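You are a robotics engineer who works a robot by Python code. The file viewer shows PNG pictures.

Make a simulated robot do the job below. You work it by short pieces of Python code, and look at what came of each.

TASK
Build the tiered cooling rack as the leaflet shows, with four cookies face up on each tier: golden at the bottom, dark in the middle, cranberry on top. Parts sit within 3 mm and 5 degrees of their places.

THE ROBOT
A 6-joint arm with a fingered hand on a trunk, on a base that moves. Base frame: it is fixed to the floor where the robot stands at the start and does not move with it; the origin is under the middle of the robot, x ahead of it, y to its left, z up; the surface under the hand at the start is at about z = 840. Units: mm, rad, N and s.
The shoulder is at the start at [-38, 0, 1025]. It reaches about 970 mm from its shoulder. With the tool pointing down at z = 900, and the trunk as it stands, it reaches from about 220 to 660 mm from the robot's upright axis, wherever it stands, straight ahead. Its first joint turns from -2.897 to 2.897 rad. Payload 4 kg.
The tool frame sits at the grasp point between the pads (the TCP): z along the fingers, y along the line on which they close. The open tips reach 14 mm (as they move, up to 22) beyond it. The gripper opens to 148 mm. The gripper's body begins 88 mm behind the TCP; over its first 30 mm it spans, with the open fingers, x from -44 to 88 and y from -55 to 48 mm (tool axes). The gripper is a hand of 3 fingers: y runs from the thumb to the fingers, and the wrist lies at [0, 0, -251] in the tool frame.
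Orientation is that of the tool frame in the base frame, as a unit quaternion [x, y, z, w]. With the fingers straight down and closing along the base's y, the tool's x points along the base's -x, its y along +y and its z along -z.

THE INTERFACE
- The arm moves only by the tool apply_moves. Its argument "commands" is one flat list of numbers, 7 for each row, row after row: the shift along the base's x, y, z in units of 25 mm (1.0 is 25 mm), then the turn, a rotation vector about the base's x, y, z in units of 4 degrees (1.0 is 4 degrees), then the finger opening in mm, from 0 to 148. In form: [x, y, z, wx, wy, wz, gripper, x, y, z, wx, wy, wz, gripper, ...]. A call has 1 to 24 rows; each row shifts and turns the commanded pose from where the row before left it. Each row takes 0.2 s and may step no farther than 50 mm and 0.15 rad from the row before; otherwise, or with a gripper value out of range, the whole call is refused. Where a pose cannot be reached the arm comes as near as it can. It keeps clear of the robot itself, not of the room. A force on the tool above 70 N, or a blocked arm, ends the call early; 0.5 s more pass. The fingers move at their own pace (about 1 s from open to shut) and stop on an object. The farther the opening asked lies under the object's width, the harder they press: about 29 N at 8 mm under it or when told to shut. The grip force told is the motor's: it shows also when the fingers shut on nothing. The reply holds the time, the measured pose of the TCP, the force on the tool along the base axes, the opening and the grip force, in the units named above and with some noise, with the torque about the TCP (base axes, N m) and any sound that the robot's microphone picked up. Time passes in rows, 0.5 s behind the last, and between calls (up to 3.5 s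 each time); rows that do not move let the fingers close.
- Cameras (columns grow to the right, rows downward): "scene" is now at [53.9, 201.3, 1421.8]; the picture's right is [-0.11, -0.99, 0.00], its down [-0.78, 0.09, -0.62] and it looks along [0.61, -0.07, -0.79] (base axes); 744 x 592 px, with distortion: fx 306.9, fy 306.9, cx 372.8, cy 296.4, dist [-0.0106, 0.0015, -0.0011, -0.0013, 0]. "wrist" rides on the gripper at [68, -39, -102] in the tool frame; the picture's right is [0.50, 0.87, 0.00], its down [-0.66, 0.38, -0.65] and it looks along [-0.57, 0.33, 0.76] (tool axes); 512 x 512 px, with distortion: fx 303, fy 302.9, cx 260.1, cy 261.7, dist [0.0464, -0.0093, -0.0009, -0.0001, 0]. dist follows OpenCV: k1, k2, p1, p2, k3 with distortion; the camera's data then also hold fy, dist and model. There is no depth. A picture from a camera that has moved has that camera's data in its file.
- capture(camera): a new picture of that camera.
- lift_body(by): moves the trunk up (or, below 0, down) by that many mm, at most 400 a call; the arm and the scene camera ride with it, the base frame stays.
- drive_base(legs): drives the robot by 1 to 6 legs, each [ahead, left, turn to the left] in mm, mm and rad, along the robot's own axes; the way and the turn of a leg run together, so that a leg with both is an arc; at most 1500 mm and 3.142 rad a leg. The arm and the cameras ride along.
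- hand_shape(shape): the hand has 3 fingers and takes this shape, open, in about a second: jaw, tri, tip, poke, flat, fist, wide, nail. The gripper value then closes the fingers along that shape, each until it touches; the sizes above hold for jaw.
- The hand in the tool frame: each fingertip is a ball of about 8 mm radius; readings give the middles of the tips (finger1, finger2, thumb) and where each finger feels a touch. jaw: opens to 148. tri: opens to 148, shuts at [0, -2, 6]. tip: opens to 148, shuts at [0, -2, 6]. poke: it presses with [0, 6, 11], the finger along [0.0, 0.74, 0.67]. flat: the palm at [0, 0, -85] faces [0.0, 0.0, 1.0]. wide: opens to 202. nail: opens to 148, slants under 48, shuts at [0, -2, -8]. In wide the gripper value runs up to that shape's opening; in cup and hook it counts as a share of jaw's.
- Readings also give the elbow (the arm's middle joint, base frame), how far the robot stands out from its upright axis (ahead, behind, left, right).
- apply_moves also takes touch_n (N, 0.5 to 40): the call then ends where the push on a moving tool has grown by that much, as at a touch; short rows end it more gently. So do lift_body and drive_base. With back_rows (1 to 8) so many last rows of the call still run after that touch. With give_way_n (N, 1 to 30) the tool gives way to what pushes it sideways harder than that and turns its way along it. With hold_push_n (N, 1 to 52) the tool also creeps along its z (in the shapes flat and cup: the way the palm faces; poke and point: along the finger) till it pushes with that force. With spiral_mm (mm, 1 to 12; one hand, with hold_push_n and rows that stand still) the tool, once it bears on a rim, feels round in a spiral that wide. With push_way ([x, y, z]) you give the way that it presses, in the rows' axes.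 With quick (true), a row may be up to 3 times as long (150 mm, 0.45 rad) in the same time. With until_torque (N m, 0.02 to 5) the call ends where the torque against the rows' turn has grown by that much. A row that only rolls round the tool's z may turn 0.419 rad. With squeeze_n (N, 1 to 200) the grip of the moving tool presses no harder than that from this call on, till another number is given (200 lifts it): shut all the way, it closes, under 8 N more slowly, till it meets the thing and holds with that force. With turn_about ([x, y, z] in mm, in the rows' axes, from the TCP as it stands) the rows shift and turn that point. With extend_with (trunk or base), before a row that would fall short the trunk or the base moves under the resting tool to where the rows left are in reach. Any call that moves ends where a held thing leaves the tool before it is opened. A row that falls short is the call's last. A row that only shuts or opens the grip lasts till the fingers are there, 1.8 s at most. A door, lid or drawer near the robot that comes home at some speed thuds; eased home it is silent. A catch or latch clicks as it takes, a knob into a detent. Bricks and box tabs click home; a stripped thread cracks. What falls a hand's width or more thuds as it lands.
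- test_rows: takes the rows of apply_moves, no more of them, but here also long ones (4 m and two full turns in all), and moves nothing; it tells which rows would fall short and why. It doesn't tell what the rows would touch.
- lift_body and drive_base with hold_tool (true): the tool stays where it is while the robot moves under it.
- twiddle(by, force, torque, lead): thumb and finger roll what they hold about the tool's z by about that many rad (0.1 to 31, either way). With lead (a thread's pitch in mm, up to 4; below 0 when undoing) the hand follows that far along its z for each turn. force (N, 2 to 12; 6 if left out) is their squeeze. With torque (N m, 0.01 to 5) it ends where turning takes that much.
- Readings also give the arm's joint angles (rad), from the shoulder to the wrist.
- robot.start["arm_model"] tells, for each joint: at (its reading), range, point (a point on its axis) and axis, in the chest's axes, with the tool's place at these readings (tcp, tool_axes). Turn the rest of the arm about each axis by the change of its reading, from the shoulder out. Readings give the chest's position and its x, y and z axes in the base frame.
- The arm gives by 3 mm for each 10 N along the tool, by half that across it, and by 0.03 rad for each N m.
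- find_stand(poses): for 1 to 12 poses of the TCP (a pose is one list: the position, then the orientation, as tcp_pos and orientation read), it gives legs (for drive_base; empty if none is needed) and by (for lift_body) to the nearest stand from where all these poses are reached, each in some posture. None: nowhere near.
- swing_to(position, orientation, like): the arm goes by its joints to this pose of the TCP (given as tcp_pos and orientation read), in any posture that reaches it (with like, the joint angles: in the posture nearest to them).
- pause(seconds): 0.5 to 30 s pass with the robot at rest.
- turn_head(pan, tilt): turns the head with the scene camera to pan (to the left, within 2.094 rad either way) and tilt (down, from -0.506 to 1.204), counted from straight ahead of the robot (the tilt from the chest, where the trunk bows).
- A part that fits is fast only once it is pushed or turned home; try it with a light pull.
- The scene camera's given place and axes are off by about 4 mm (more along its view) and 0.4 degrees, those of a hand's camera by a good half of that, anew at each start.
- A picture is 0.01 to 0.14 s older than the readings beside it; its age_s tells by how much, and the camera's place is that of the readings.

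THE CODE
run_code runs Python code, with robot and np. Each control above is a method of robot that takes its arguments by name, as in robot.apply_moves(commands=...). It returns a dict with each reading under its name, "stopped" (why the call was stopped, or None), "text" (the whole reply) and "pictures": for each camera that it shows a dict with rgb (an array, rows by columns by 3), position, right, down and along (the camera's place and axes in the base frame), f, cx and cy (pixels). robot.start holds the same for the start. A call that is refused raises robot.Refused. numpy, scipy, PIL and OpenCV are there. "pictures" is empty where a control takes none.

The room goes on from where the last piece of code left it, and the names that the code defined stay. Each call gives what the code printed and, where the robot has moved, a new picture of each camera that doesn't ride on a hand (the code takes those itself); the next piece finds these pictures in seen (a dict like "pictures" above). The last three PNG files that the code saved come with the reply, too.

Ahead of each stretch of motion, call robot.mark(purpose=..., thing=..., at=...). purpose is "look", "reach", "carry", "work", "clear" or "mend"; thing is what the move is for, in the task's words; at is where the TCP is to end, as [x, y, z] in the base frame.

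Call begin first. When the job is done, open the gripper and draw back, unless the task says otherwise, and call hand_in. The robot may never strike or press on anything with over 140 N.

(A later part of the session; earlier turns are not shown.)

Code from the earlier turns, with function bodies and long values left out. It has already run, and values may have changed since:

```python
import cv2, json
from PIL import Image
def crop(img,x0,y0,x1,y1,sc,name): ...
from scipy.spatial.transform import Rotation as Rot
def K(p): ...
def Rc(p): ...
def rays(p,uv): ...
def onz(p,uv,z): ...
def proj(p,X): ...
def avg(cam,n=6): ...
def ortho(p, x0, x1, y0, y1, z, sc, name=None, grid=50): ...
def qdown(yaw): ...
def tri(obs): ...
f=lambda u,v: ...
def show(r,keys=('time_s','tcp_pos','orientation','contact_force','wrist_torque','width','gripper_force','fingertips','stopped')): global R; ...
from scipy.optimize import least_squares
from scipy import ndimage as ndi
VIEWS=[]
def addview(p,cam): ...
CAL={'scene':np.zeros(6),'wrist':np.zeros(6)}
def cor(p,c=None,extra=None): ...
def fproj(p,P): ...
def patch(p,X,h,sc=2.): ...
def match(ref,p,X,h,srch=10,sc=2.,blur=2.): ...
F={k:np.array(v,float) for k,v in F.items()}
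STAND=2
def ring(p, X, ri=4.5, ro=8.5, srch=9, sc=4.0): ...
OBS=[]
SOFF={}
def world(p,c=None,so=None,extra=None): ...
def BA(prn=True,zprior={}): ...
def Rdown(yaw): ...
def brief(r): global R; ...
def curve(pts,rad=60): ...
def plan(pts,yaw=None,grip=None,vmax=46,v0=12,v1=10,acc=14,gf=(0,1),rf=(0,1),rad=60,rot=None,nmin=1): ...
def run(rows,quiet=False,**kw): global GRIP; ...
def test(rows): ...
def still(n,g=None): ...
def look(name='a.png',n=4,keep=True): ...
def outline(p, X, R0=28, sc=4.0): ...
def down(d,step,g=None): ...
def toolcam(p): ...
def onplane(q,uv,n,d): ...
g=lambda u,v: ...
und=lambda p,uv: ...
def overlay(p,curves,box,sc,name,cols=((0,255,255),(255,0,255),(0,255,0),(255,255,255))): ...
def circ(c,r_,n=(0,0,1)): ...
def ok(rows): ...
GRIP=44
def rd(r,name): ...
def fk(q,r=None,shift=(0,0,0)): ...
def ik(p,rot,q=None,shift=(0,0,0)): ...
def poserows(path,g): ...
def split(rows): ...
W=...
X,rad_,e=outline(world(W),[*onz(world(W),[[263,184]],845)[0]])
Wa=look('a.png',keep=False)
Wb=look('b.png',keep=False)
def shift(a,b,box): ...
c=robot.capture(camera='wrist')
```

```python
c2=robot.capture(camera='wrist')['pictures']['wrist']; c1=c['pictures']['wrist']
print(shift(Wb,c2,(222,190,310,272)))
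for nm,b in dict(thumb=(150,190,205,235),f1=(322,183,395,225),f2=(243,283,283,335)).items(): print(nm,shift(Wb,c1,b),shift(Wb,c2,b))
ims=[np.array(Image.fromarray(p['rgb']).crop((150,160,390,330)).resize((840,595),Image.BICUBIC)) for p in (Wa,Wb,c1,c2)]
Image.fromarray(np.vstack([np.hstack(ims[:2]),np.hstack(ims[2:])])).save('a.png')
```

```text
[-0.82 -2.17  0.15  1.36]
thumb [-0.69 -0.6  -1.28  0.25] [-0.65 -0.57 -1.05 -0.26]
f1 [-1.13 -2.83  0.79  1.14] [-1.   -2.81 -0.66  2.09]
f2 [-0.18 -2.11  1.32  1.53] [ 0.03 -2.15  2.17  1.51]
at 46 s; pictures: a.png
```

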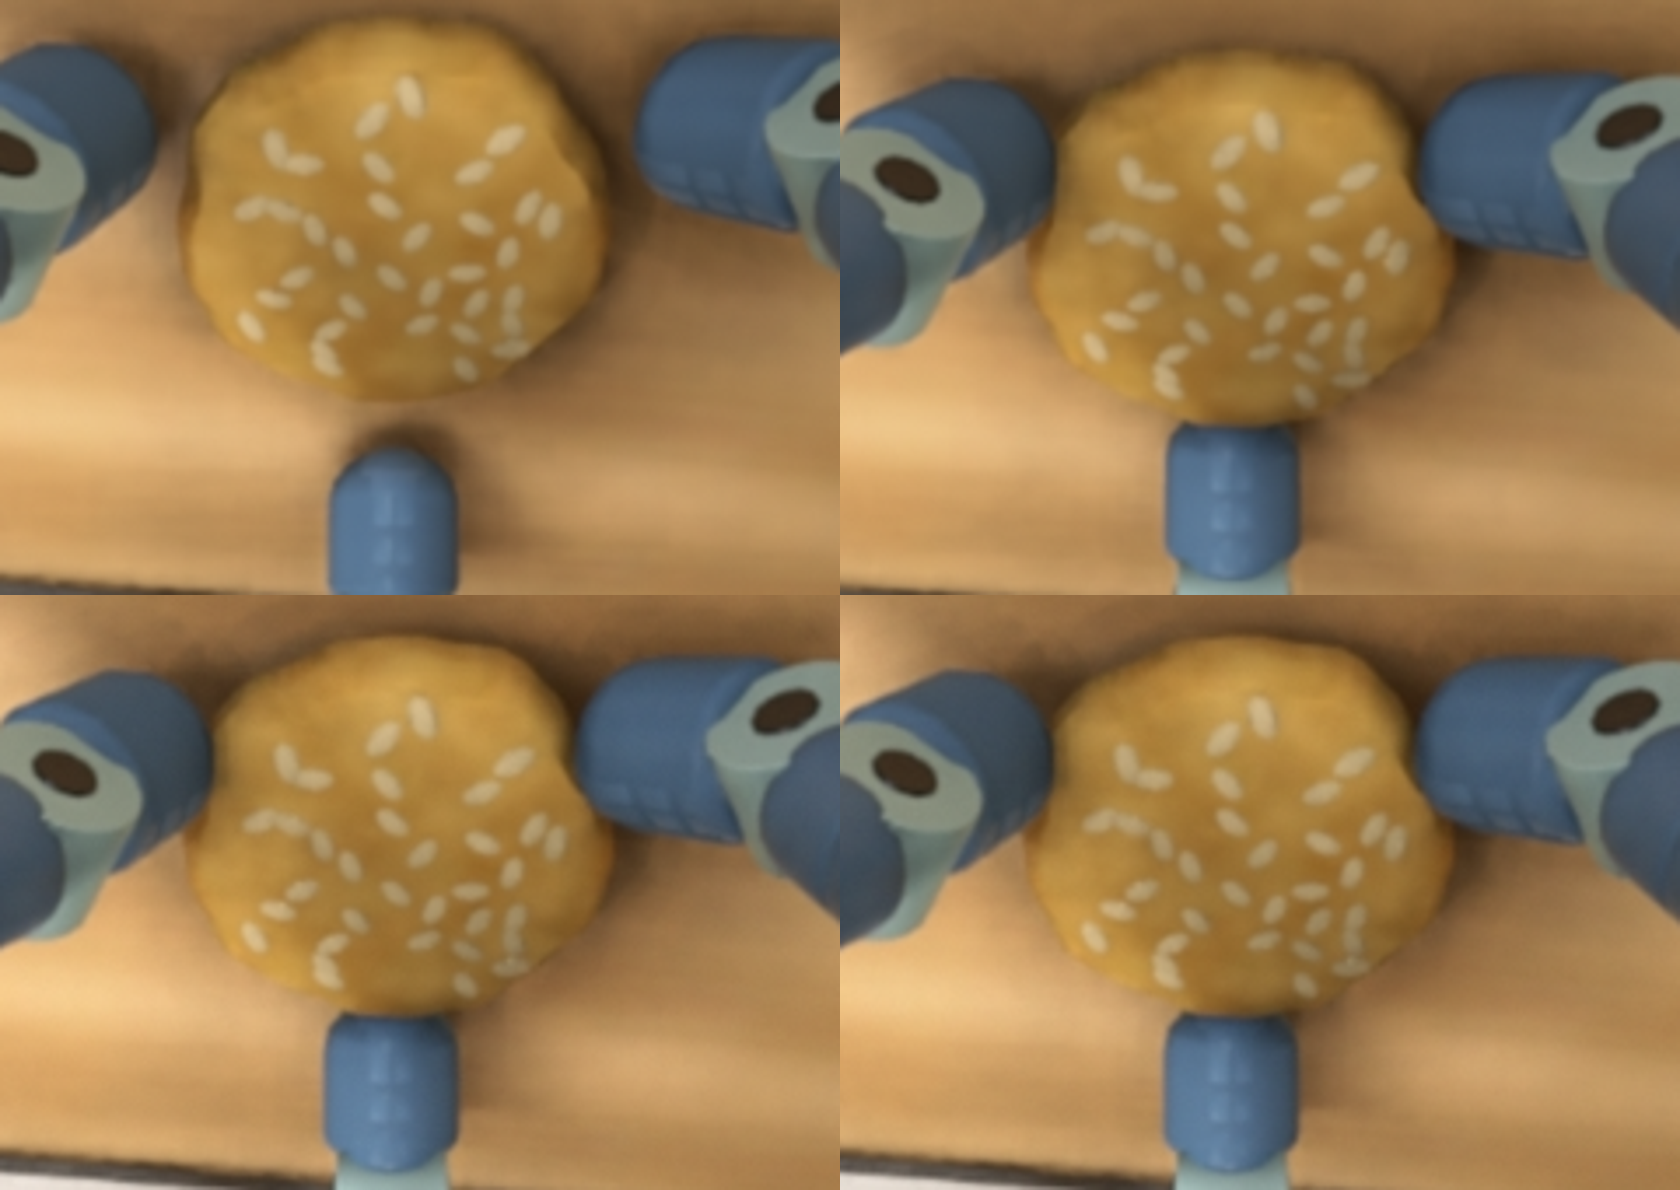

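```python
def rel(a,b):
    print('cookie',shift(a,b,(222,190,310,272)),*[(nm,shift(a,b,bx)) for nm,bx in dict(thumb=(165,178,212,228),f1=(315,178,370,230),f2=(243,283,283,335)).items()])
robot.mark(purpose='mend',thing='golden cookie',at=list(R['tcp_pos']))
run(still(2,40),squeeze_n=4)
c3=avg('wrist',2); rel(c2,c3)
brief(robot.pause(seconds=3))
c4=avg('wrist',2); rel(c3,c4)
ims=[np.array(Image.fromarray(p['rgb']).crop((150,160,390,330)).resize((840,595),Image.BICUBIC)) for p in (c3,c4)]
Image.fromarray(np.hstack(ims[:2])).save('a.png')
```

```text
t 46.7 tcp [575.0, 297.4, 859.4] rpy [ -0.2  -0.  -23.7] F [0.8, 0.2, -0.3] T [0.04, -0.01, 0.02] w 53.2 g 4.6 tips [[30.7, 16.6, 6.2], [-28.7, 14.8, 5.0], [-0.1, -34.3, 5.7]]
    mean force: [0.13, -0.35, 0.06]
    touch: [[24.5, 13.7, 6.8], [-23.3, 11.9, 5.6], [0.6, -29.3, 6.1]]
    joints allow a turn about the tool's z of: [4.014, -1.92]
cookie [-0.47  0.15 -0.32 -0.69] ('thumb', array([-0.67, -0.54,  0.25, -0.01])) ('f1', array([ 0.01,  0.1 ,  0.  , -0.1 ])) ('f2', array([-0.75, -0.11,  0.52,  2.72]))
t 49.7 tcp [575.0, 297.4, 859.4] rpy [ -0.2  -0.  -23.7] F [0.2, -1.1, 0.0] T [0.0, -0.01, -0.01] w 51.8 g 4.3 tips [[30.7, 16.8, 5.4], [-28.7, 14.8, 5.0], [-0.1, -34.3, 5.7]]
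    mean force: [-0.04, -0.04, -0.18]
    touch: [[24.8, 13.2, 5.5], [-22.8, 11.6, 6.1], [1.1, -29.6, 6.9]]
cookie [ 0.13 -0.48 -0.33  0.12] ('thumb', array([ 0.29, -0.39,  0.5 , -0.03])) ('f1', array([ 0.04,  0.06, -1.45,  1.04])) ('f2', array([ 0.22, -0.33,  1.87,  1.1 ]))
at 50 s; pictures: scene, a.png
```

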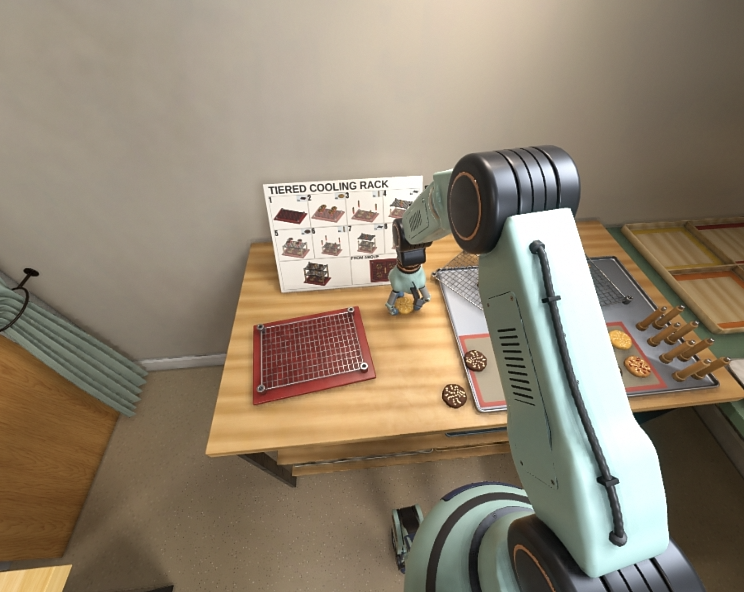

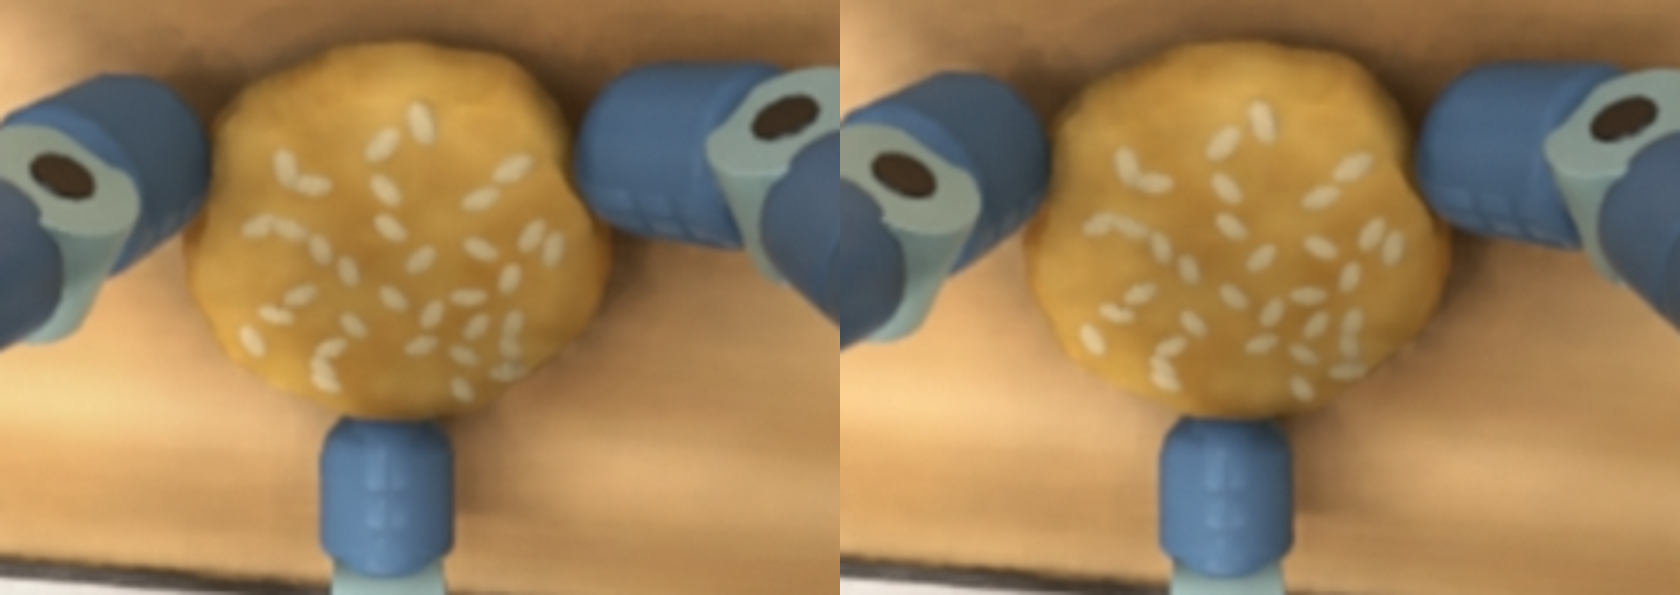

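```python
def fitrack(pts):
    # pts: dict corner->xy ; corners b1(-,-) b2(+,-) b3(+,+) b4(-,+)
    M={'b1':(-85,-120),'b2':(85,-120),'b3':(85,120),'b4':(-85,120)}
    A=np.array([M[k] for k in pts],float); B=np.array([pts[k][:2] for k in pts]); a=A-A.mean(0); b=B-B.mean(0)
    th=np.arctan2((a[:,0]*b[:,1]-a[:,1]*b[:,0]).sum(),(a*b).sum()); Rz=np.array([[np.cos(th),-np.sin(th)],[np.sin(th),np.cos(th)]])
    c=B.mean(0)-Rz@A.mean(0); return np.r_[c,np.degrees(th)],(B-(A@Rz.T+c))
BASE,e=fitrack({k:F[k] for k in ('b1','b2','b3','b4')}); print(BASE,e)
def rk(u,v,B=None):
    B=BASE if B is None else B; t=np.radians(B[2]); return np.array([B[0]+u*np.cos(t)-v*np.sin(t),B[1]+u*np.sin(t)+v*np.cos(t)])
tg=rk(40,-60); print(tg)
robot.mark(purpose='carry',thing='golden cookie',at=[tg[0],tg[1],875])
rows=plan([(575,299,910),(*tg,910),(*tg,888)],yaw=-23.65,v0=8,v1=7,vmax=40,acc=11,rad=30)
if ok(rows): run(rows); W=look()
ortho(world(W),400,620,400,620,860,5,'b.png',grid=20)
```

```text
[466.49 557.85   6.43] [[ 0.27 -0.31]
 [ 0.08 -0.79]
 [ 0.34  0.52]
 [-0.69  0.58]]
[512.96 502.71]
t 52.0 tcp [511.6, 502.6, 887.7] rpy [ -0.1  -0.1 -23.9] F [-0.5, 0.1, 0.0] T [0.01, 0.02, -0.01] w 51.8 g 4.0 tips [[30.7, 16.8, 5.4], [-28.7, 14.8, 5.0], [-0.1, -34.3, 5.7]]
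    touch: [[24.8, 14.6, 4.7], [-22.7, 12.0, 6.5], [0.9, -28.5, 7.0]]
    joints allow a turn about the tool's z of: [3.491, -2.269]
at 52 s; pictures: scene, a.png, b.png
```

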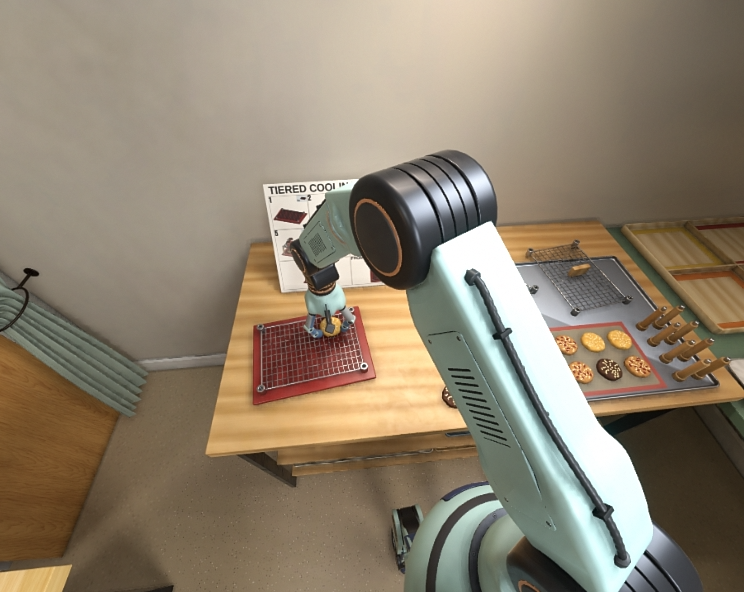

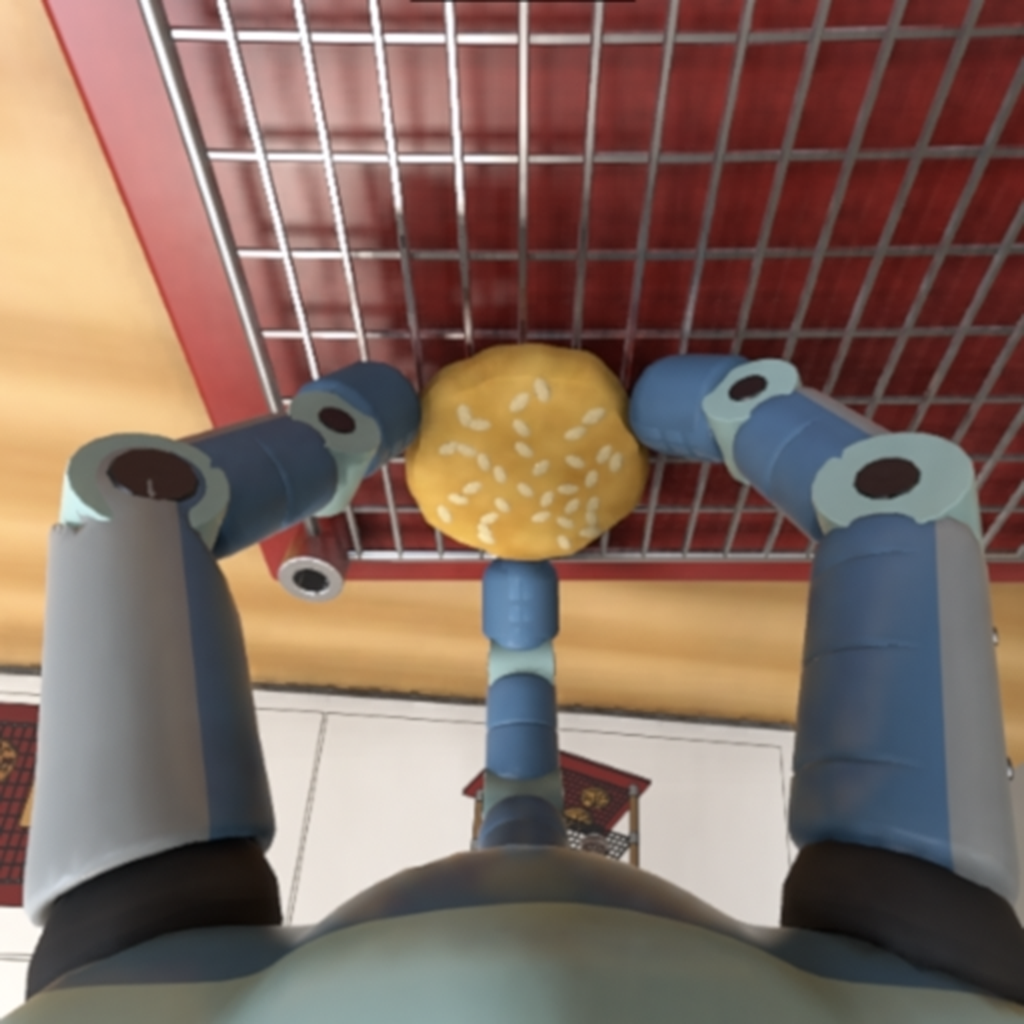

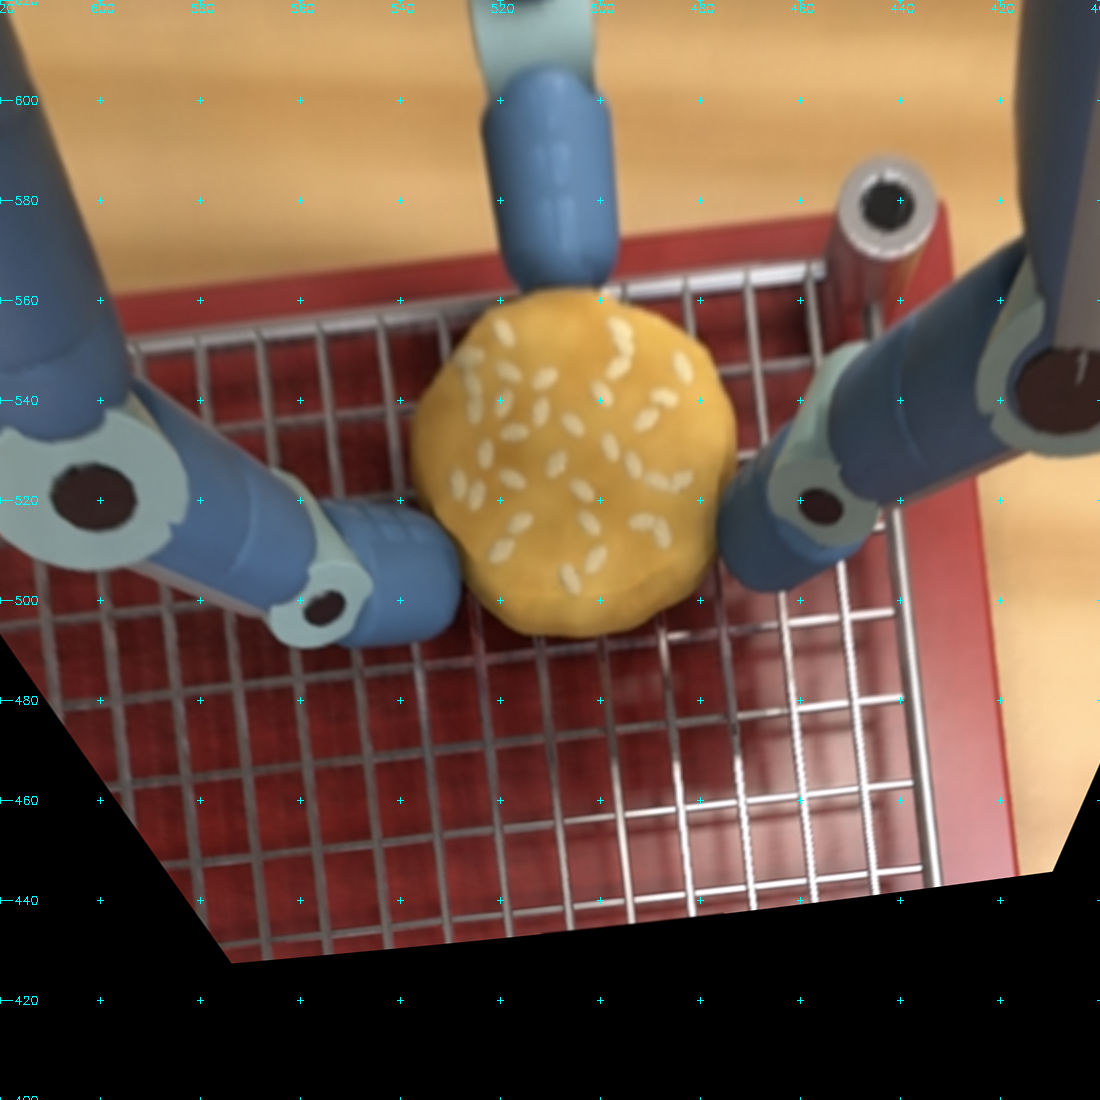

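```python
from scipy.optimize import minimize
def gridpts(dz=1.8):
    P=[];Nn=[]
    for v in np.arange(-108,109,12):
        for u in np.arange(-85,85,17):
            for d in (5,8.5,12): P.append((u+d,v,0)); Nn.append((0,1,0))
    for u in np.arange(-68,69,17):
        for v in np.arange(-120,120,12):
            for d in (4.5,7.5): P.append((u,v+d,-dz)); Nn.append((1,0,0))
    return np.array(P,float),np.array(Nn,float)
GP,GN=gridpts()
def rackT(x,P):
    M=Rot.from_euler('xyz',[x[4] if len(x)>4 else 0,x[5] if len(x)>5 else 0,x[3]],degrees=True).as_matrix()
    return np.asarray(P,float)@M.T+x[:3]
def handmask(p):
    a=p['rgb'].astype(int); m=np.zeros((512,512),np.uint8)
    cv2.fillPoly(m,[np.array([(0,215),(60,205),(150,175),(215,175),(235,215),(165,275),(150,300),(160,425),(232,420),(235,250),(290,250),(292,420),(375,425),(385,280),(305,235),(305,175),(410,165),(512,205),(512,512),(0,512)])],1)
    return m>0
def gridfit(p,x0,sign=1,ch=1,mask=None,free=(0,1,2,3),w=2.0,P=None,Nn=None):
    P=GP if P is None else P; Nn=GN if Nn is None else Nn
    I=cv2.GaussianBlur(p['rgb'][...,ch].astype(np.float32),(0,0),.8); x0=np.array(x0,float); H_,W_=I.shape
    uv=fproj(p,rackT(x0,P)); k=(uv[:,0]>8)&(uv[:,0]<W_-8)&(uv[:,1]>8)&(uv[:,1]<H_-8)
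    if mask is not None: k[k]=~mask[uv[k,1].astype(int),uv[k,0].astype(int)]
    Pk,Nk=P[k],Nn[k]
    def smp(X):
        q=fproj(p,X); return ndi.map_coordinates(I,[q[:,1],q[:,0]],order=1,mode='nearest')
    def cost(y):
        x=x0.copy(); x[list(free)]+=y
        c=smp(rackT(x,Pk)); a=smp(rackT(x,Pk+w*Nk)); b=smp(rackT(x,Pk-w*Nk))
        c2=(smp(rackT(x,Pk+.3*w*Nk))+smp(rackT(x,Pk-.3*w*Nk))+c)/3
        return -np.mean(np.tanh(sign*(c2-(a+b)/2)/40))
    s=minimize(cost,np.zeros(len(free)),method='Powell',bounds=[(-4,4) if j<3 else (-2,2) for j in free],options=dict(xtol=1e-2,ftol=1e-5))
    s=minimize(cost,s.x,method='Nelder-Mead',options=dict(xatol=1e-2,fatol=1e-5,initial_simplex=s.x+np.vstack([np.zeros(len(free)),.4*np.eye(len(free))])))
    x=x0.copy(); x[list(free)]+=s.x; return x,-s.fun,int(k.sum())
HM=handmask(W)
m=HM.copy(); cv2.circle(m.view(np.uint8),(263,225),66,1,-1)
gx,sc_,nn=gridfit(world(W),[BASE[0],BASE[1],863,BASE[2]],mask=m); print(gx,sc_,nn)
print('b2 from grid',rk(85,-120,gx[[0,1,3]]),[ring(world(W),[564.5,447.5,z],4.5,8.5,5)[2] for z in (871,873,875)])
zc=R['tcp_pos'][2]-10.5
print(outline(world(W),[R['tcp_pos'][0],R['tcp_pos'][1],zc]),'target',rk(40,-60,gx[[0,1,3]]))
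print(outline(world(W),[R['tcp_pos'][0],R['tcp_pos'][1],zc+2]))
```

```text
[467.03 557.37 862.65   6.44] 0.8024778962135315 225
b2 from grid [564.95 447.66] [array([566.56, 446.78, 871.  ]), array([564.36, 447.55, 873.  ]), array([562.15, 448.32, 875.  ])]
(array([515.01, 504.02, 877.2 ]), np.float64(29.7410362946779), np.float64(0.8466488206746661)) target [513.51 502.24]
(array([513.58, 504.08, 879.2 ]), np.float64(29.29090822887365), np.float64(0.8103709128723722))
at 52 s; pictures: none, as the robot has not moved
```

```python
BASE=gx[[0,1,3]]; GZ=gx[2]
def cookiefit(p,X,zb,col='g',R0=28,hz=8.5,name=None,mask=None):
    # silhouette of a flat cylinder whose bottom is at zb; edge points next to blue/green fingers are left out
    X=np.array([X[0],X[1],zb+hz/2+.5]); sc=4.; h=R0+14
    for it in range(2):
        im=patch(p,X,h,sc); I=cv2.GaussianBlur(cv2.cvtColor(im,cv2.COLOR_RGB2LAB).astype(np.float32),(0,0),1.5)
        blue=ndi.binary_dilation((im[...,2].astype(int)>im[...,0].astype(int)+12),iterations=10)
        v=(X-p['position']); v=v[:2]/-v[2]
        rr=np.arange(R0-5,R0+7,.25); pts=[]; ex=[]
        for a in np.radians(np.arange(0,360,4)):
            d=np.array([np.cos(a),np.sin(a)]); ij=[(h-rr*d[0])*sc,(h-rr*d[1])*sc]
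            if ndi.map_coordinates(blue,ij,order=0).any(): continue
            pr=np.stack([ndi.map_coordinates(I[...,c],ij,order=1) for c in range(3)],1)
            g=np.linalg.norm(np.gradient(pr*([.25,1,1] if col!='d' else [.6,1,1]),axis=0),axis=1); pts.append(rr[g.argmax()]*d); ex.append(abs(v@d)*2.2)
        pts=np.array(pts); ex=np.array(ex)
        s=least_squares(lambda c:np.r_[np.linalg.norm(pts-c[:2],axis=1)-c[2]-ex,(c[2]-27.7)*1.0],[0,0,R0],loss='cauchy',f_scale=.8)
        X0=X.copy(); X[:2]+=s.x[:2]
    if name:
        for q in pts: cv2.circle(im,(int((h-q[1])*sc),int((h-q[0])*sc)),1,(0,255,0),-1)
        cv2.circle(im,(int((h-s.x[1])*sc),int((h-s.x[0])*sc)),int(s.x[2]*sc),(0,255,255),1); Image.fromarray(im).resize((674,674)).save(name)
    return X[:2],round(s.x[2],1),len(pts),round(float(np.median(np.abs(s.fun))),2)
print(cookiefit(world(W),R['tcp_pos'],R['tcp_pos'][2]-15.6,name='a.png'))
robot.mark(purpose='carry',thing='golden cookie',at=[512.3,501.2,879])
run(np.vstack([plan([(512.3,501.2,883)],v0=4,v1=3),down(9,1.2)]),touch_n=2)
W=look(None)
m=HM.copy(); cv2.circle(m.view(np.uint8),(263,225),66,1,-1)
gx,sc_,nn=gridfit(world(W),[BASE[0],BASE[1],GZ,BASE[2]],mask=m); print(gx,sc_,nn)
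print(cookiefit(world(W),R['tcp_pos'],gx[2]+1,name='b.png'),'target',rk(40,-60,gx[[0,1,3]]))
```

```text
(array([515.13, 503.52]), np.float64(28.6), 57, 0.3)
t 54.0 tcp [512.3, 499.0, 880.2] rpy [ -0.1  -0.1 -23.9] F [0.1, -0.3, 0.3] T [0.02, 0.03, -0.01] w 51.8 g 3.6 tips [[30.6, 17.5, 5.2], [-28.7, 14.8, 5.0], [-0.1, -34.3, 5.7]]
    touch: [[26.3, 13.7, 7.6], [-23.5, 11.9, 6.3], [0.5, -29.1, 7.0]]
    joints allow a turn about the tool's z of: [3.665, -2.269]
    stopped in row 8: the force on the tool changed by as much as was asked; the commanded pose now lies on the row's line, as far along as the tool got
[466.27 556.31 861.5    6.33] 0.8129688501358032 209
(array([516.29, 499.45]), np.float64(28.9), 57, 0.41) target [512.64 501.09]
at 54 s; pictures: scene, a.png, b.png
```

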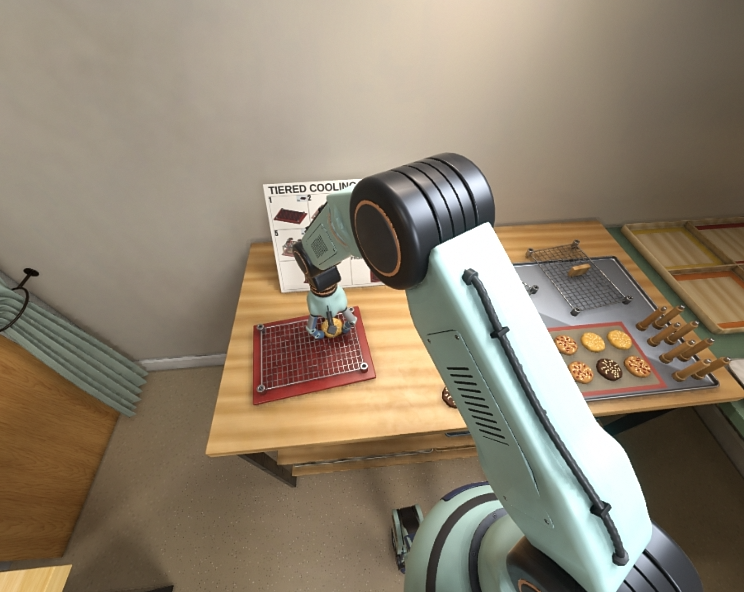

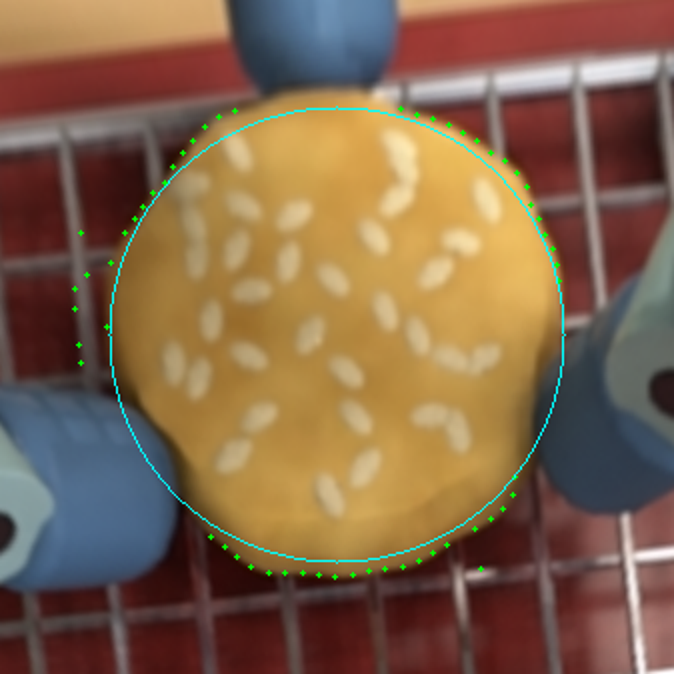

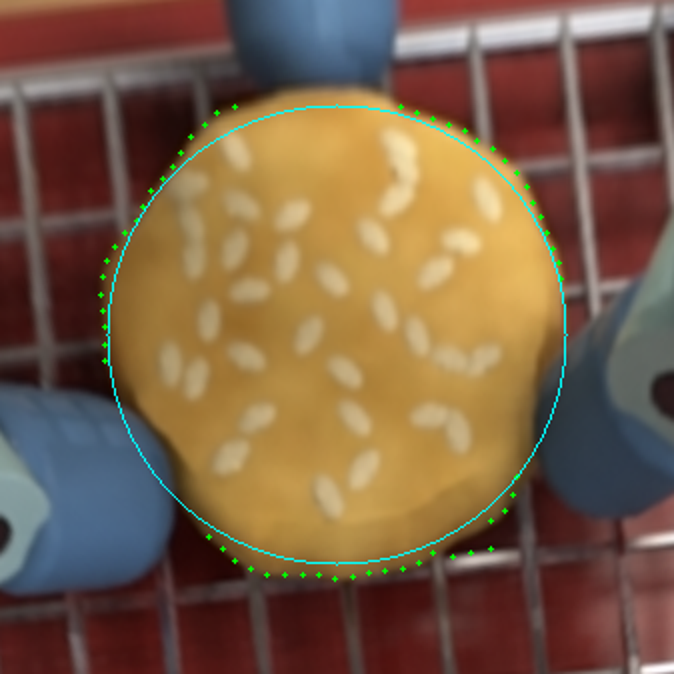

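```python
def step(d,g=None): return np.r_[np.array(d,float)/25,0,0,0,GRIP if g is None else g][None]
robot.mark(purpose='carry',thing='golden cookie',at=[509.8,500.6,880])
run(np.vstack([step((-2.5,1.6,.6)),step((0,0,-.8))]))
W=look(None); Wc=W
gx,sc_,nn=gridfit(world(W),[BASE[0],BASE[1],GZ,BASE[2]],mask=m); print(gx,sc_,nn)
print(cookiefit(world(W),R['tcp_pos'],gx[2]+1.3,hz=10.8,name='b.png'),'target',rk(40,-60,gx[[0,1,3]]))
```

```text
t 54.5 tcp [510.7, 501.6, 880.5] rpy [ -0.1  -0.1 -23.9] F [-0.3, -1.2, 0.5] T [0.02, 0.03, 0.02] w 52.1 g 3.8 tips [[30.6, 17.5, 5.2], [-28.6, 16.5, 5.0], [-0.1, -34.3, 5.7]]
    touch: [[25.6, 14.1, 7.0], [-22.6, 13.1, 6.6], [1.3, -28.7, 6.5]]
    joints allow a turn about the tool's z of: [3.491, -2.269]
[467.32 558.26 862.01   6.26] 0.8037181496620178 213
(array([514.64, 503.24]), np.float64(28.5), 57, 0.27) target [513.63 502.98]
at 55 s; pictures: scene, b.png
```

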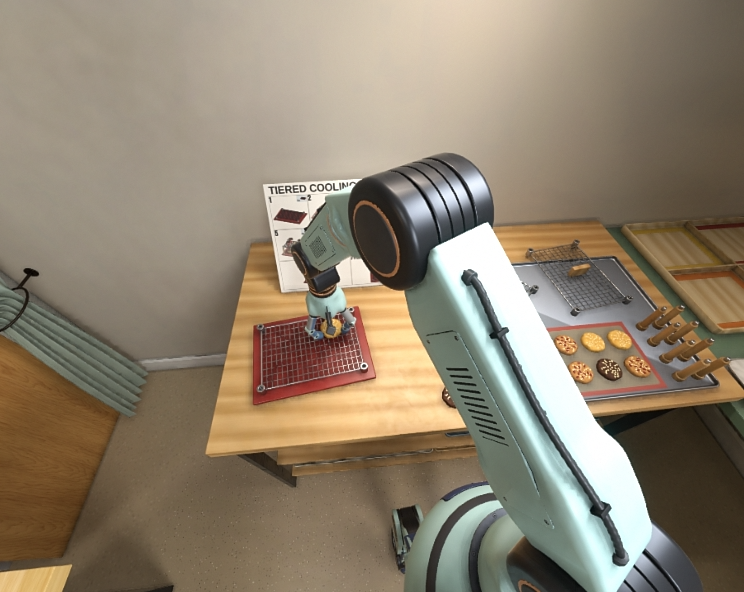

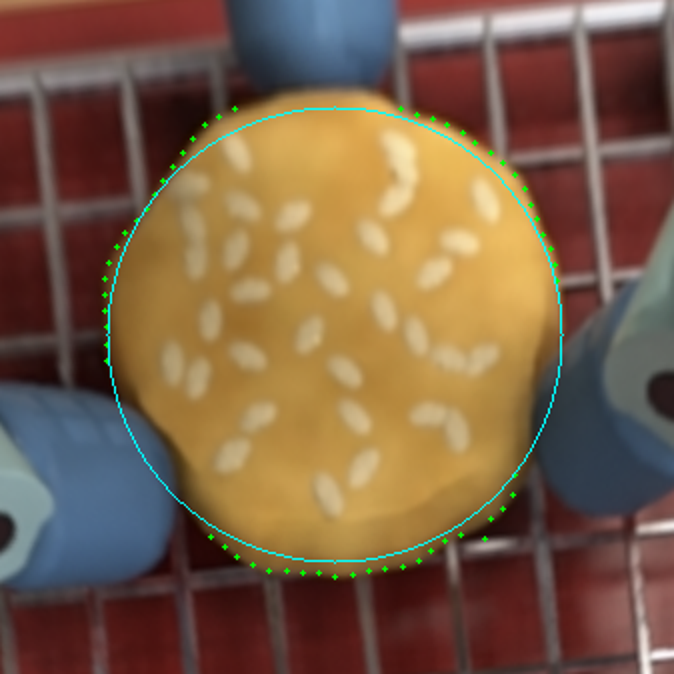

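```python
robot.mark(purpose='clear',thing='golden cookie',at=[510.7,501.6,915])
run(still(1,66))
robot.mark(purpose='reach',thing='golden cookie',at=[396,-173,860])
p0=np.array(R['tcp_pos'])
rows=plan([(p0[0],p0[1],925),(396,-173,925),(396,-173,890)],yaw=-30,grip=68,v0=10,vmax=48,rad=40)
if ok(rows): run(rows); W=look()
S=avg('scene',6); S['cam']='scene'; S['stand']=STAND; VIEWS.append(S)
ortho(world(S),360,600,400,720,868,4,'b.png',grid=20)
for i,v in enumerate(VIEWS): print(i,v['cam'],v['position'],v.get('tcp'))
```

```text
t 55.8 tcp [510.8, 501.5, 880.5] rpy [ -0.1  -0.1 -23.9] F [0.3, 0.8, 0.2] T [-0.02, 0.03, -0.08] w 66.2 g 0.1 tips [[36.1, 21.0, 5.5], [-36.4, 20.3, 5.9], [0.2, -42.2, 5.2]]
    mean force: [0.21, 0.16, 0.21]
    joints allow a turn about the tool's z of: [3.491, -2.269]
t 60.1 tcp [394.0, -172.9, 890.7] rpy [  0.   -0.1 -29.5] F [0.3, -0.3, 1.1] T [0.03, 0.01, 0.03] w 66.3 g 0.1 tips [[36.1, 21.0, 5.5], [-36.4, 20.3, 5.9], [0.2, -42.2, 5.2]]
    joints allow a turn about the tool's z of: [4.887, -1.047]
0 scene [  53.9  201.3 1421.8] None
1 scene [  42.8  201.3 1554.6] None
2 scene [  72.4  316.4 1554.6] None
3 scene [  68.   438.4 1554.8] None
4 wrist [ 263.4 -136.6 1210.5] [ 332.   -96.6 1107.8]
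5 wrist [ 260.4 -134.9 1339.7] None
6 wrist [ 291.1  -20.6 1340.1] None
7 wrist [ 286.7  100.7 1339.9] None
8 wrist [ 326.    50.6 1018.3] [403.3  50.4 916.4]
9 wrist [326.3  54.  963.7] [405.2  53.6 861.9]
10 wrist [326.2  43.1 963.3] [404.7  52.9 859.9]
11 wrist [ 408.75  376.55 1057.95] [486.3 383.5 956.1]
12 wrist [ 408.   376.6 1057.9] [486.3 383.5 956.1]
13 wrist [ 464.2  266.8 1027.5] [520.3 210.1 924.9]
14 wrist [ 481.4  284.7 1028.6] [559.1 293.1 925.7]
15 wrist [433.5 494.  990.6] [511.6 502.6 887.7]
16 wrist [433.7 490.1 982.1] [512.3 499.  880.2]
17 wrist [432.8 494.  982.5] [510.7 501.6 880.5]
18 wrist [ 315.6 -171.7  994.7] [ 394.  -172.9  890.7]
19 scene [  68.2  440.5 1554.6] None
at 60 s; pictures: scene, a.png, b.png
```

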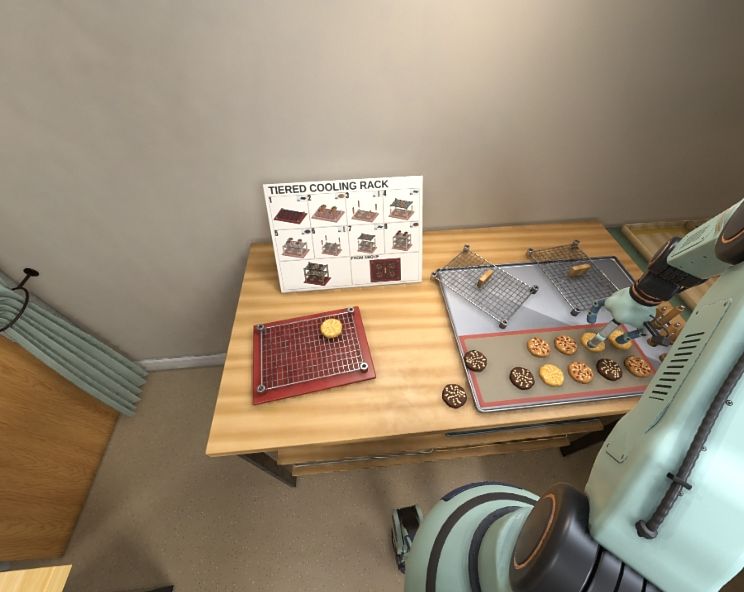

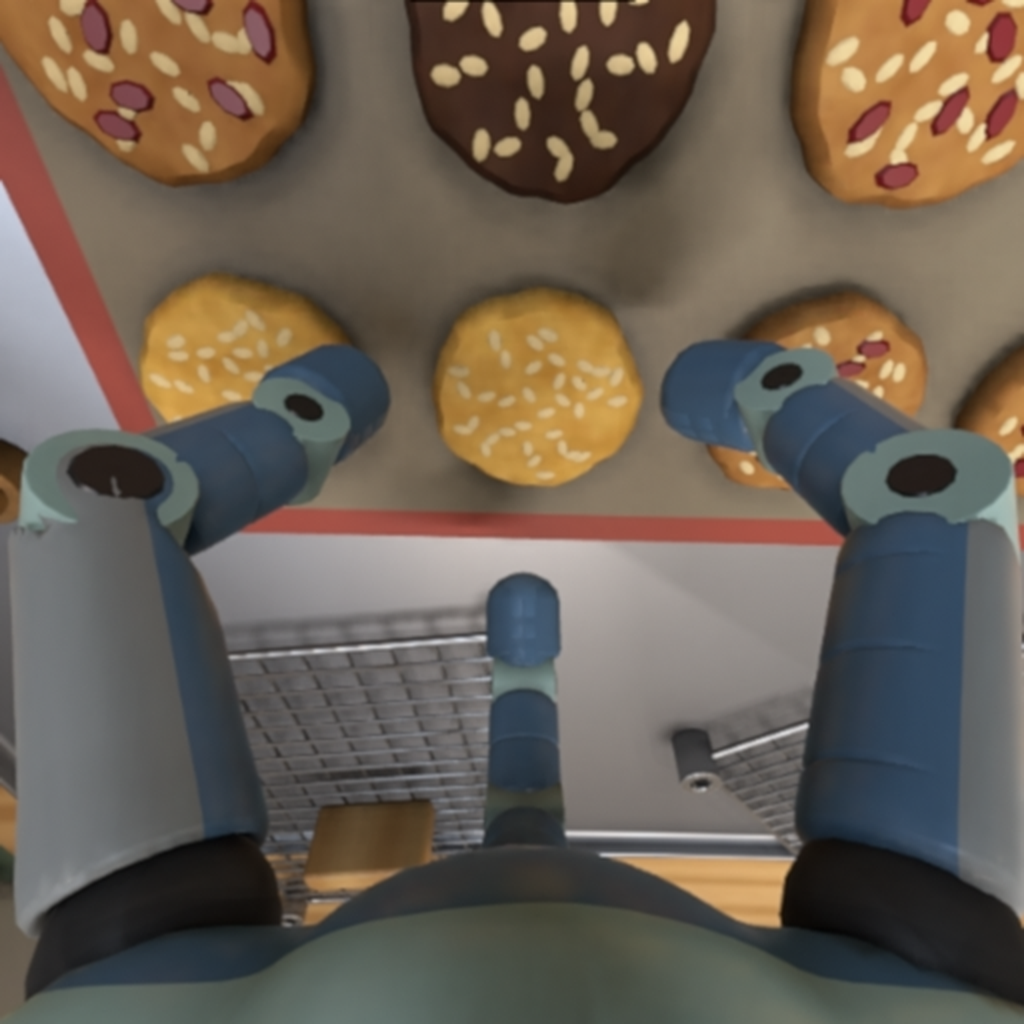

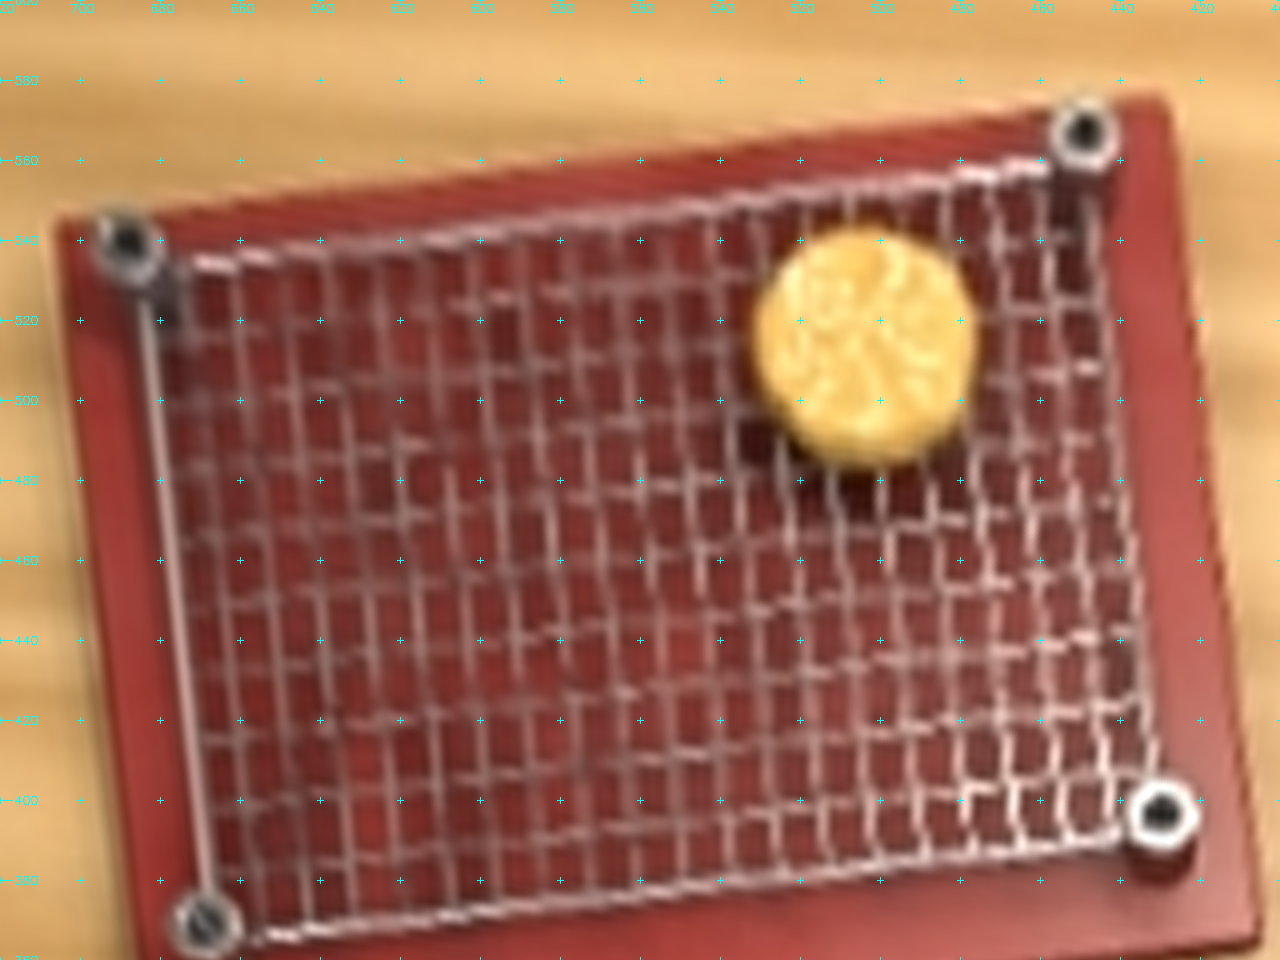

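```python
# nominal camera pose in the tool frame
ps_=[];Ms_=[]
for v in VIEWS:
    if 'q' in v:
        Rt_=Rot.from_quat(v['q']).as_matrix(); ps_.append(Rt_.T@(v['position']-v['tcp'])); Ms_.append(Rt_.T@Rc(v))
TC=dict(W); TC['position']=np.mean(ps_,0); TC['right'],TC['down'],TC['along']=Rot.from_matrix(Ms_).mean().as_matrix().T
print(TC['position'],np.std(ps_,0))
def toolpose(p):
    # TCP pose that belongs to a wrist picture
    M=Rc(p)@Rc(TC).T; return p['position']-M@TC['position'],M
RB={'b1':(-85,-120),'b2':(85,-120),'b3':(85,120),'b4':(-85,120)}
GOBS=[]; TOBS=[]
def addgrid(i,x,mask=None):
    q=world(VIEWS[i]); uv=fproj(q,rackT(x,GP)); k=(uv.min(1)>8)&(uv.max(1)<504); k[k]=~(HM if mask is None else mask)[uv[k,1].astype(int),uv[k,0].astype(int)]
    ix=np.where(k)[0][::max(1,k.sum()//10)]; GOBS.append((i,GP[ix],uv[ix]))
for i in (15,16,17):
    x,sc_,nn=gridfit(world(VIEWS[i]),[BASE[0],BASE[1],862,BASE[2]],mask=m); addgrid(i,x,m)
    uv,s_,Y=ring(world(VIEWS[i]),[564.5,447.5,873],4.5,8.5,5); OBS.append(('b2',i,uv,.5)); print(i,x,s_,Y)
x,sc_,nn=gridfit(world(VIEWS[12]),[BASE[0],BASE[1],862,BASE[2]],mask=HM); print(x,sc_,nn); addgrid(12,x)
OBS.append(('b2',12,ring(world(VIEWS[12]),[564.5,447.5,873],4.5,8.5,5)[0],.4))
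for k in RB:
    uv,s_,Y=ring(world(VIEWS[19]),[*F[k][:2],872],4,8,6); OBS.append((k,19,uv,.35))
uv,s_,Y=ring(world(VIEWS[10]),F['r1'],4.5,8,6); print('r1',s_,Y); OBS.append(('r1',10,uv,1.))
uv,s_,Y=ring(world(VIEWS[18]),F['r2'],4.5,8,8); print('r2',s_,Y); OBS.append(('r2',18,uv,.6))
for i in (18,):
    uv,s_=match(world(VIEWS[4]),world(VIEWS[i]),F['g2'],24,srch=7,blur=3); print('g2',s_); OBS.append(('g2',i,uv,1.))
# the cookie's middle between the three contacts
Wb['stand']=STAND; q=world(Wb); c,_,_,_=cookiefit(q,Wb['tcp'],840,hz=10.8); print(c,Wb['tcp'])
TOBS.append((np.array([1.5,-1.2,Wb['tcp'][2]-845.9]),fproj(q,[*c,845.9])[0],2.))
GX=np.array([BASE[0],BASE[1],862,BASE[2],10.5])
def BA(prn=True,zprior={}):
    global GX,BASE
    keys=sorted({o[0] for o in OBS}-set(RB)); ki={k:i for i,k in enumerate(keys+list(RB))}
    stands=sorted({v['stand'] for v in VIEWS}-{STAND}); used=sorted({o[1] for o in OBS}|{g[0] for g in GOBS}); ui={i:j for j,i in enumerate(used)}; nv=len(used)
    byv={}
    for k,i,uv,s_ in OBS: byv.setdefault(i,[]).append((ki[k],uv,s_))
    byv={i:(np.array([a[0] for a in l]),np.array([a[1] for a in l]),np.array([a[2] for a in l])) for i,l in byv.items()}
    def unpack(x):
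        cal={'scene':x[:6],'wrist':x[6:12]}; g=x[12:17]; o=17
        so={s_:x[o+3*j:o+3*j+3] for j,s_ in enumerate(stands)}; so[STAND]=np.zeros(3); o+=3*len(stands)
        ex=x[o:o+6*nv].reshape(nv,6); o+=6*nv
        return cal,g,so,ex,np.vstack([x[o:].reshape(-1,3),rackT(g[:4],[(*RB[k],g[4]) for k in RB])])
    def res(x):
        cal,g,so,ex,P=unpack(x); out=[]; Q={i:world(VIEWS[i],cal[VIEWS[i]['cam']],so[VIEWS[i]['stand']],ex[ui[i]]) for i in used}
        for i,(ix,uv,s_) in byv.items(): out.append(((fproj(Q[i],P[ix])-uv)/s_[:,None]).ravel())
        for i,Pg,uv in GOBS: out.append(((fproj(Q[i],rackT(g[:4],Pg))-uv)/.4).ravel())
        for Pt,uv,s_ in TOBS: out.append((fproj(cor(TC,cal['wrist']),Pt)[0]-uv)/s_)
        out.append(cal['scene']/[3,3,5,.005,.005,.005]); out.append(cal['wrist']/[1.7,1.7,2.5,.003,.003,.003])
        for s_ in stands: out.append(so[s_]/[4,4,.005])
        out.append((ex/[.7,.7,.7,.0013,.0013,.0013]).ravel()); out.append([(g[2]-862.3)/1.2])
        return np.concatenate(out)
    x0=np.r_[CAL['scene'],CAL['wrist'],GX,np.concatenate([SOFF.get(s_,np.zeros(3)) for s_ in stands]),np.zeros(6*nv),np.concatenate([F[k] for k in keys])]
    sol=least_squares(res,x0,loss='soft_l1',f_scale=2.,x_scale='jac',max_nfev=20)
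    cal,g,so,ex,P=unpack(sol.x); CAL.update(cal); SOFF.clear(); SOFF.update(so); GX=g; BASE=g[[0,1,3]]
    for k in ki: F[k]=P[ki[k]]
    sd=np.sqrt(np.diag(np.linalg.inv(sol.jac.T@sol.jac)))
    print('rms',np.sqrt(np.mean(sol.fun[:2*len(OBS)]**2)),'grid',g,sd[12:17])
    for n_,o in (('scene',0),('wrist',6)): print(n_,cal[n_][:3],np.degrees(cal[n_][3:]),'sd',sd[o:o+3],np.degrees(sd[o+3:o+6]))
    print({s_:(so[s_]*[1,1,1000]).round(1) for s_ in so},[fproj(cor(TC),a)[0]-b for a,b,_ in TOBS])
    if prn: print({k:F[k].round(1).tolist() for k in ki})
BA()
print(cookiefit(world(W),[396,-172],845,hz=10.8))
```

```text
[  68.26  -39.13 -102.43] [0.51 0.85 0.79]
15 [467.05 557.38 862.63   6.43] 0.97091615 [564.36 447.55 873.  ]
16 [466.27 556.3  861.48   6.33] 0.9740428 [562.22 446.78 873.  ]
17 [467.32 558.26 862.02   6.26] 0.97564024 [563.61 448.33 873.  ]
[466.3  557.75 861.44   6.23] 0.6186901330947876 178
r1 0.9224999 [478.44  44.21 864.06]
r2 0.90986043 [580.99 -89.78 865.02]
g2 0.9267999
[576.98 297.73] [574.4 295.9 854.9]
rms 0.4250897343372163 grid [464.42 555.88 861.61   6.26   9.75] [1.26 0.86 1.1  0.09 0.23]
scene [-1.34  2.47  9.33] [-0.1  -0.01  0.39] sd [1.6  1.92 1.55] [0.14 0.1  0.09]
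wrist [-1.57 -1.44 -3.37] [-0.11 -0.1  -0.09] sd [0.8  0.91 1.37] [0.07 0.08 0.08]
{0: array([ 0.9,  0.6, -1.9]), 1: array([-0.3,  0.4, -2.5]), 2: array([0., 0., 0.])} [array([-1.01, -3.15])]
{'c1': [398.6, -26.0, 854.3], 'c2': [396.6, -99.9, 854.3], 'c3': [320.3, -98.0, 855.2], 'c4': [313.8, -233.5, 853.0], 'd1': [324.5, 50.6, 854.5], 'd2': [319.2, -172.7, 855.2], 'd3': [383.8, 148.4, 854.2], 'd4': [302.1, 221.8, 848.9], 'g1': [401.2, 50.9, 852.9], 'g2': [396.6, -174.2, 850.2], 'g3': [394.6, -250.1, 850.6], 'g4': [322.8, -22.9, 853.7], 'r1': [476.1, 42.9, 863.9], 'r2': [579.3, -92.0, 864.9], 'r3': [490.5, -171.8, 863.0], 'b1': [393.0, 427.3, 871.4], 'b2': [562.0, 445.9, 871.4], 'b3': [535.8, 684.4, 871.4], 'b4': [366.8, 665.9, 871.4]}
(array([ 393.55, -168.77]), np.float64(27.6), 82, 0.37)
at 60 s; pictures: none, as the robot has not moved
```

```python
def pick(xy,zs,yaw,thing):
    robot.mark(purpose='reach',thing=thing,at=[xy[0],xy[1],zs+15])
    run(plan([(xy[0],xy[1],zs+30),(xy[0],xy[1],zs+17.5)],yaw=yaw,v0=8,v1=4,acc=6,rad=8))
    run(np.vstack([still(3),still(3,40)]),squeeze_n=5,hold_push_n=7)
    return look(None,2,keep=False)
Wb2=pick((393,-169.3),845,-30,'golden cookie')
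crop(Wb2['rgb'],140,150,400,340,3,'a.png')
```

```text
t 61.4 tcp [393.7, -168.9, 861.4] rpy [  0.1   0.  -30.1] F [0.4, -0.4, 0.6] T [0.0, 0.01, 0.02] w 66.3 g 0.1 tips [[36.1, 21.0, 5.5], [-36.4, 20.3, 5.9], [0.2, -42.2, 5.2]]
    joints allow a turn about the tool's z of: [4.887, -1.047]
t 63.2 tcp [393.4, -169.3, 860.8] rpy [  0.3  -0.3 -30. ] F [0.6, 1.3, 6.8] T [0.07, -0.08, 0.03] w 51.2 g 5.4 tips [[31.7, 16.8, 6.1], [-29.8, 16.8, 5.6], [-0.1, -32.4, 6.5]]
    mean force: [0.33, 0.3, 5.68]
    touch: [[26.8, 14.7, 8.4], [-26.1, 16.5, 10.4], [-0.1, -26.2, 6.3]]
    joints allow a turn about the tool's z of: [4.887, -1.047]
at 63 s; pictures: scene, a.png
```

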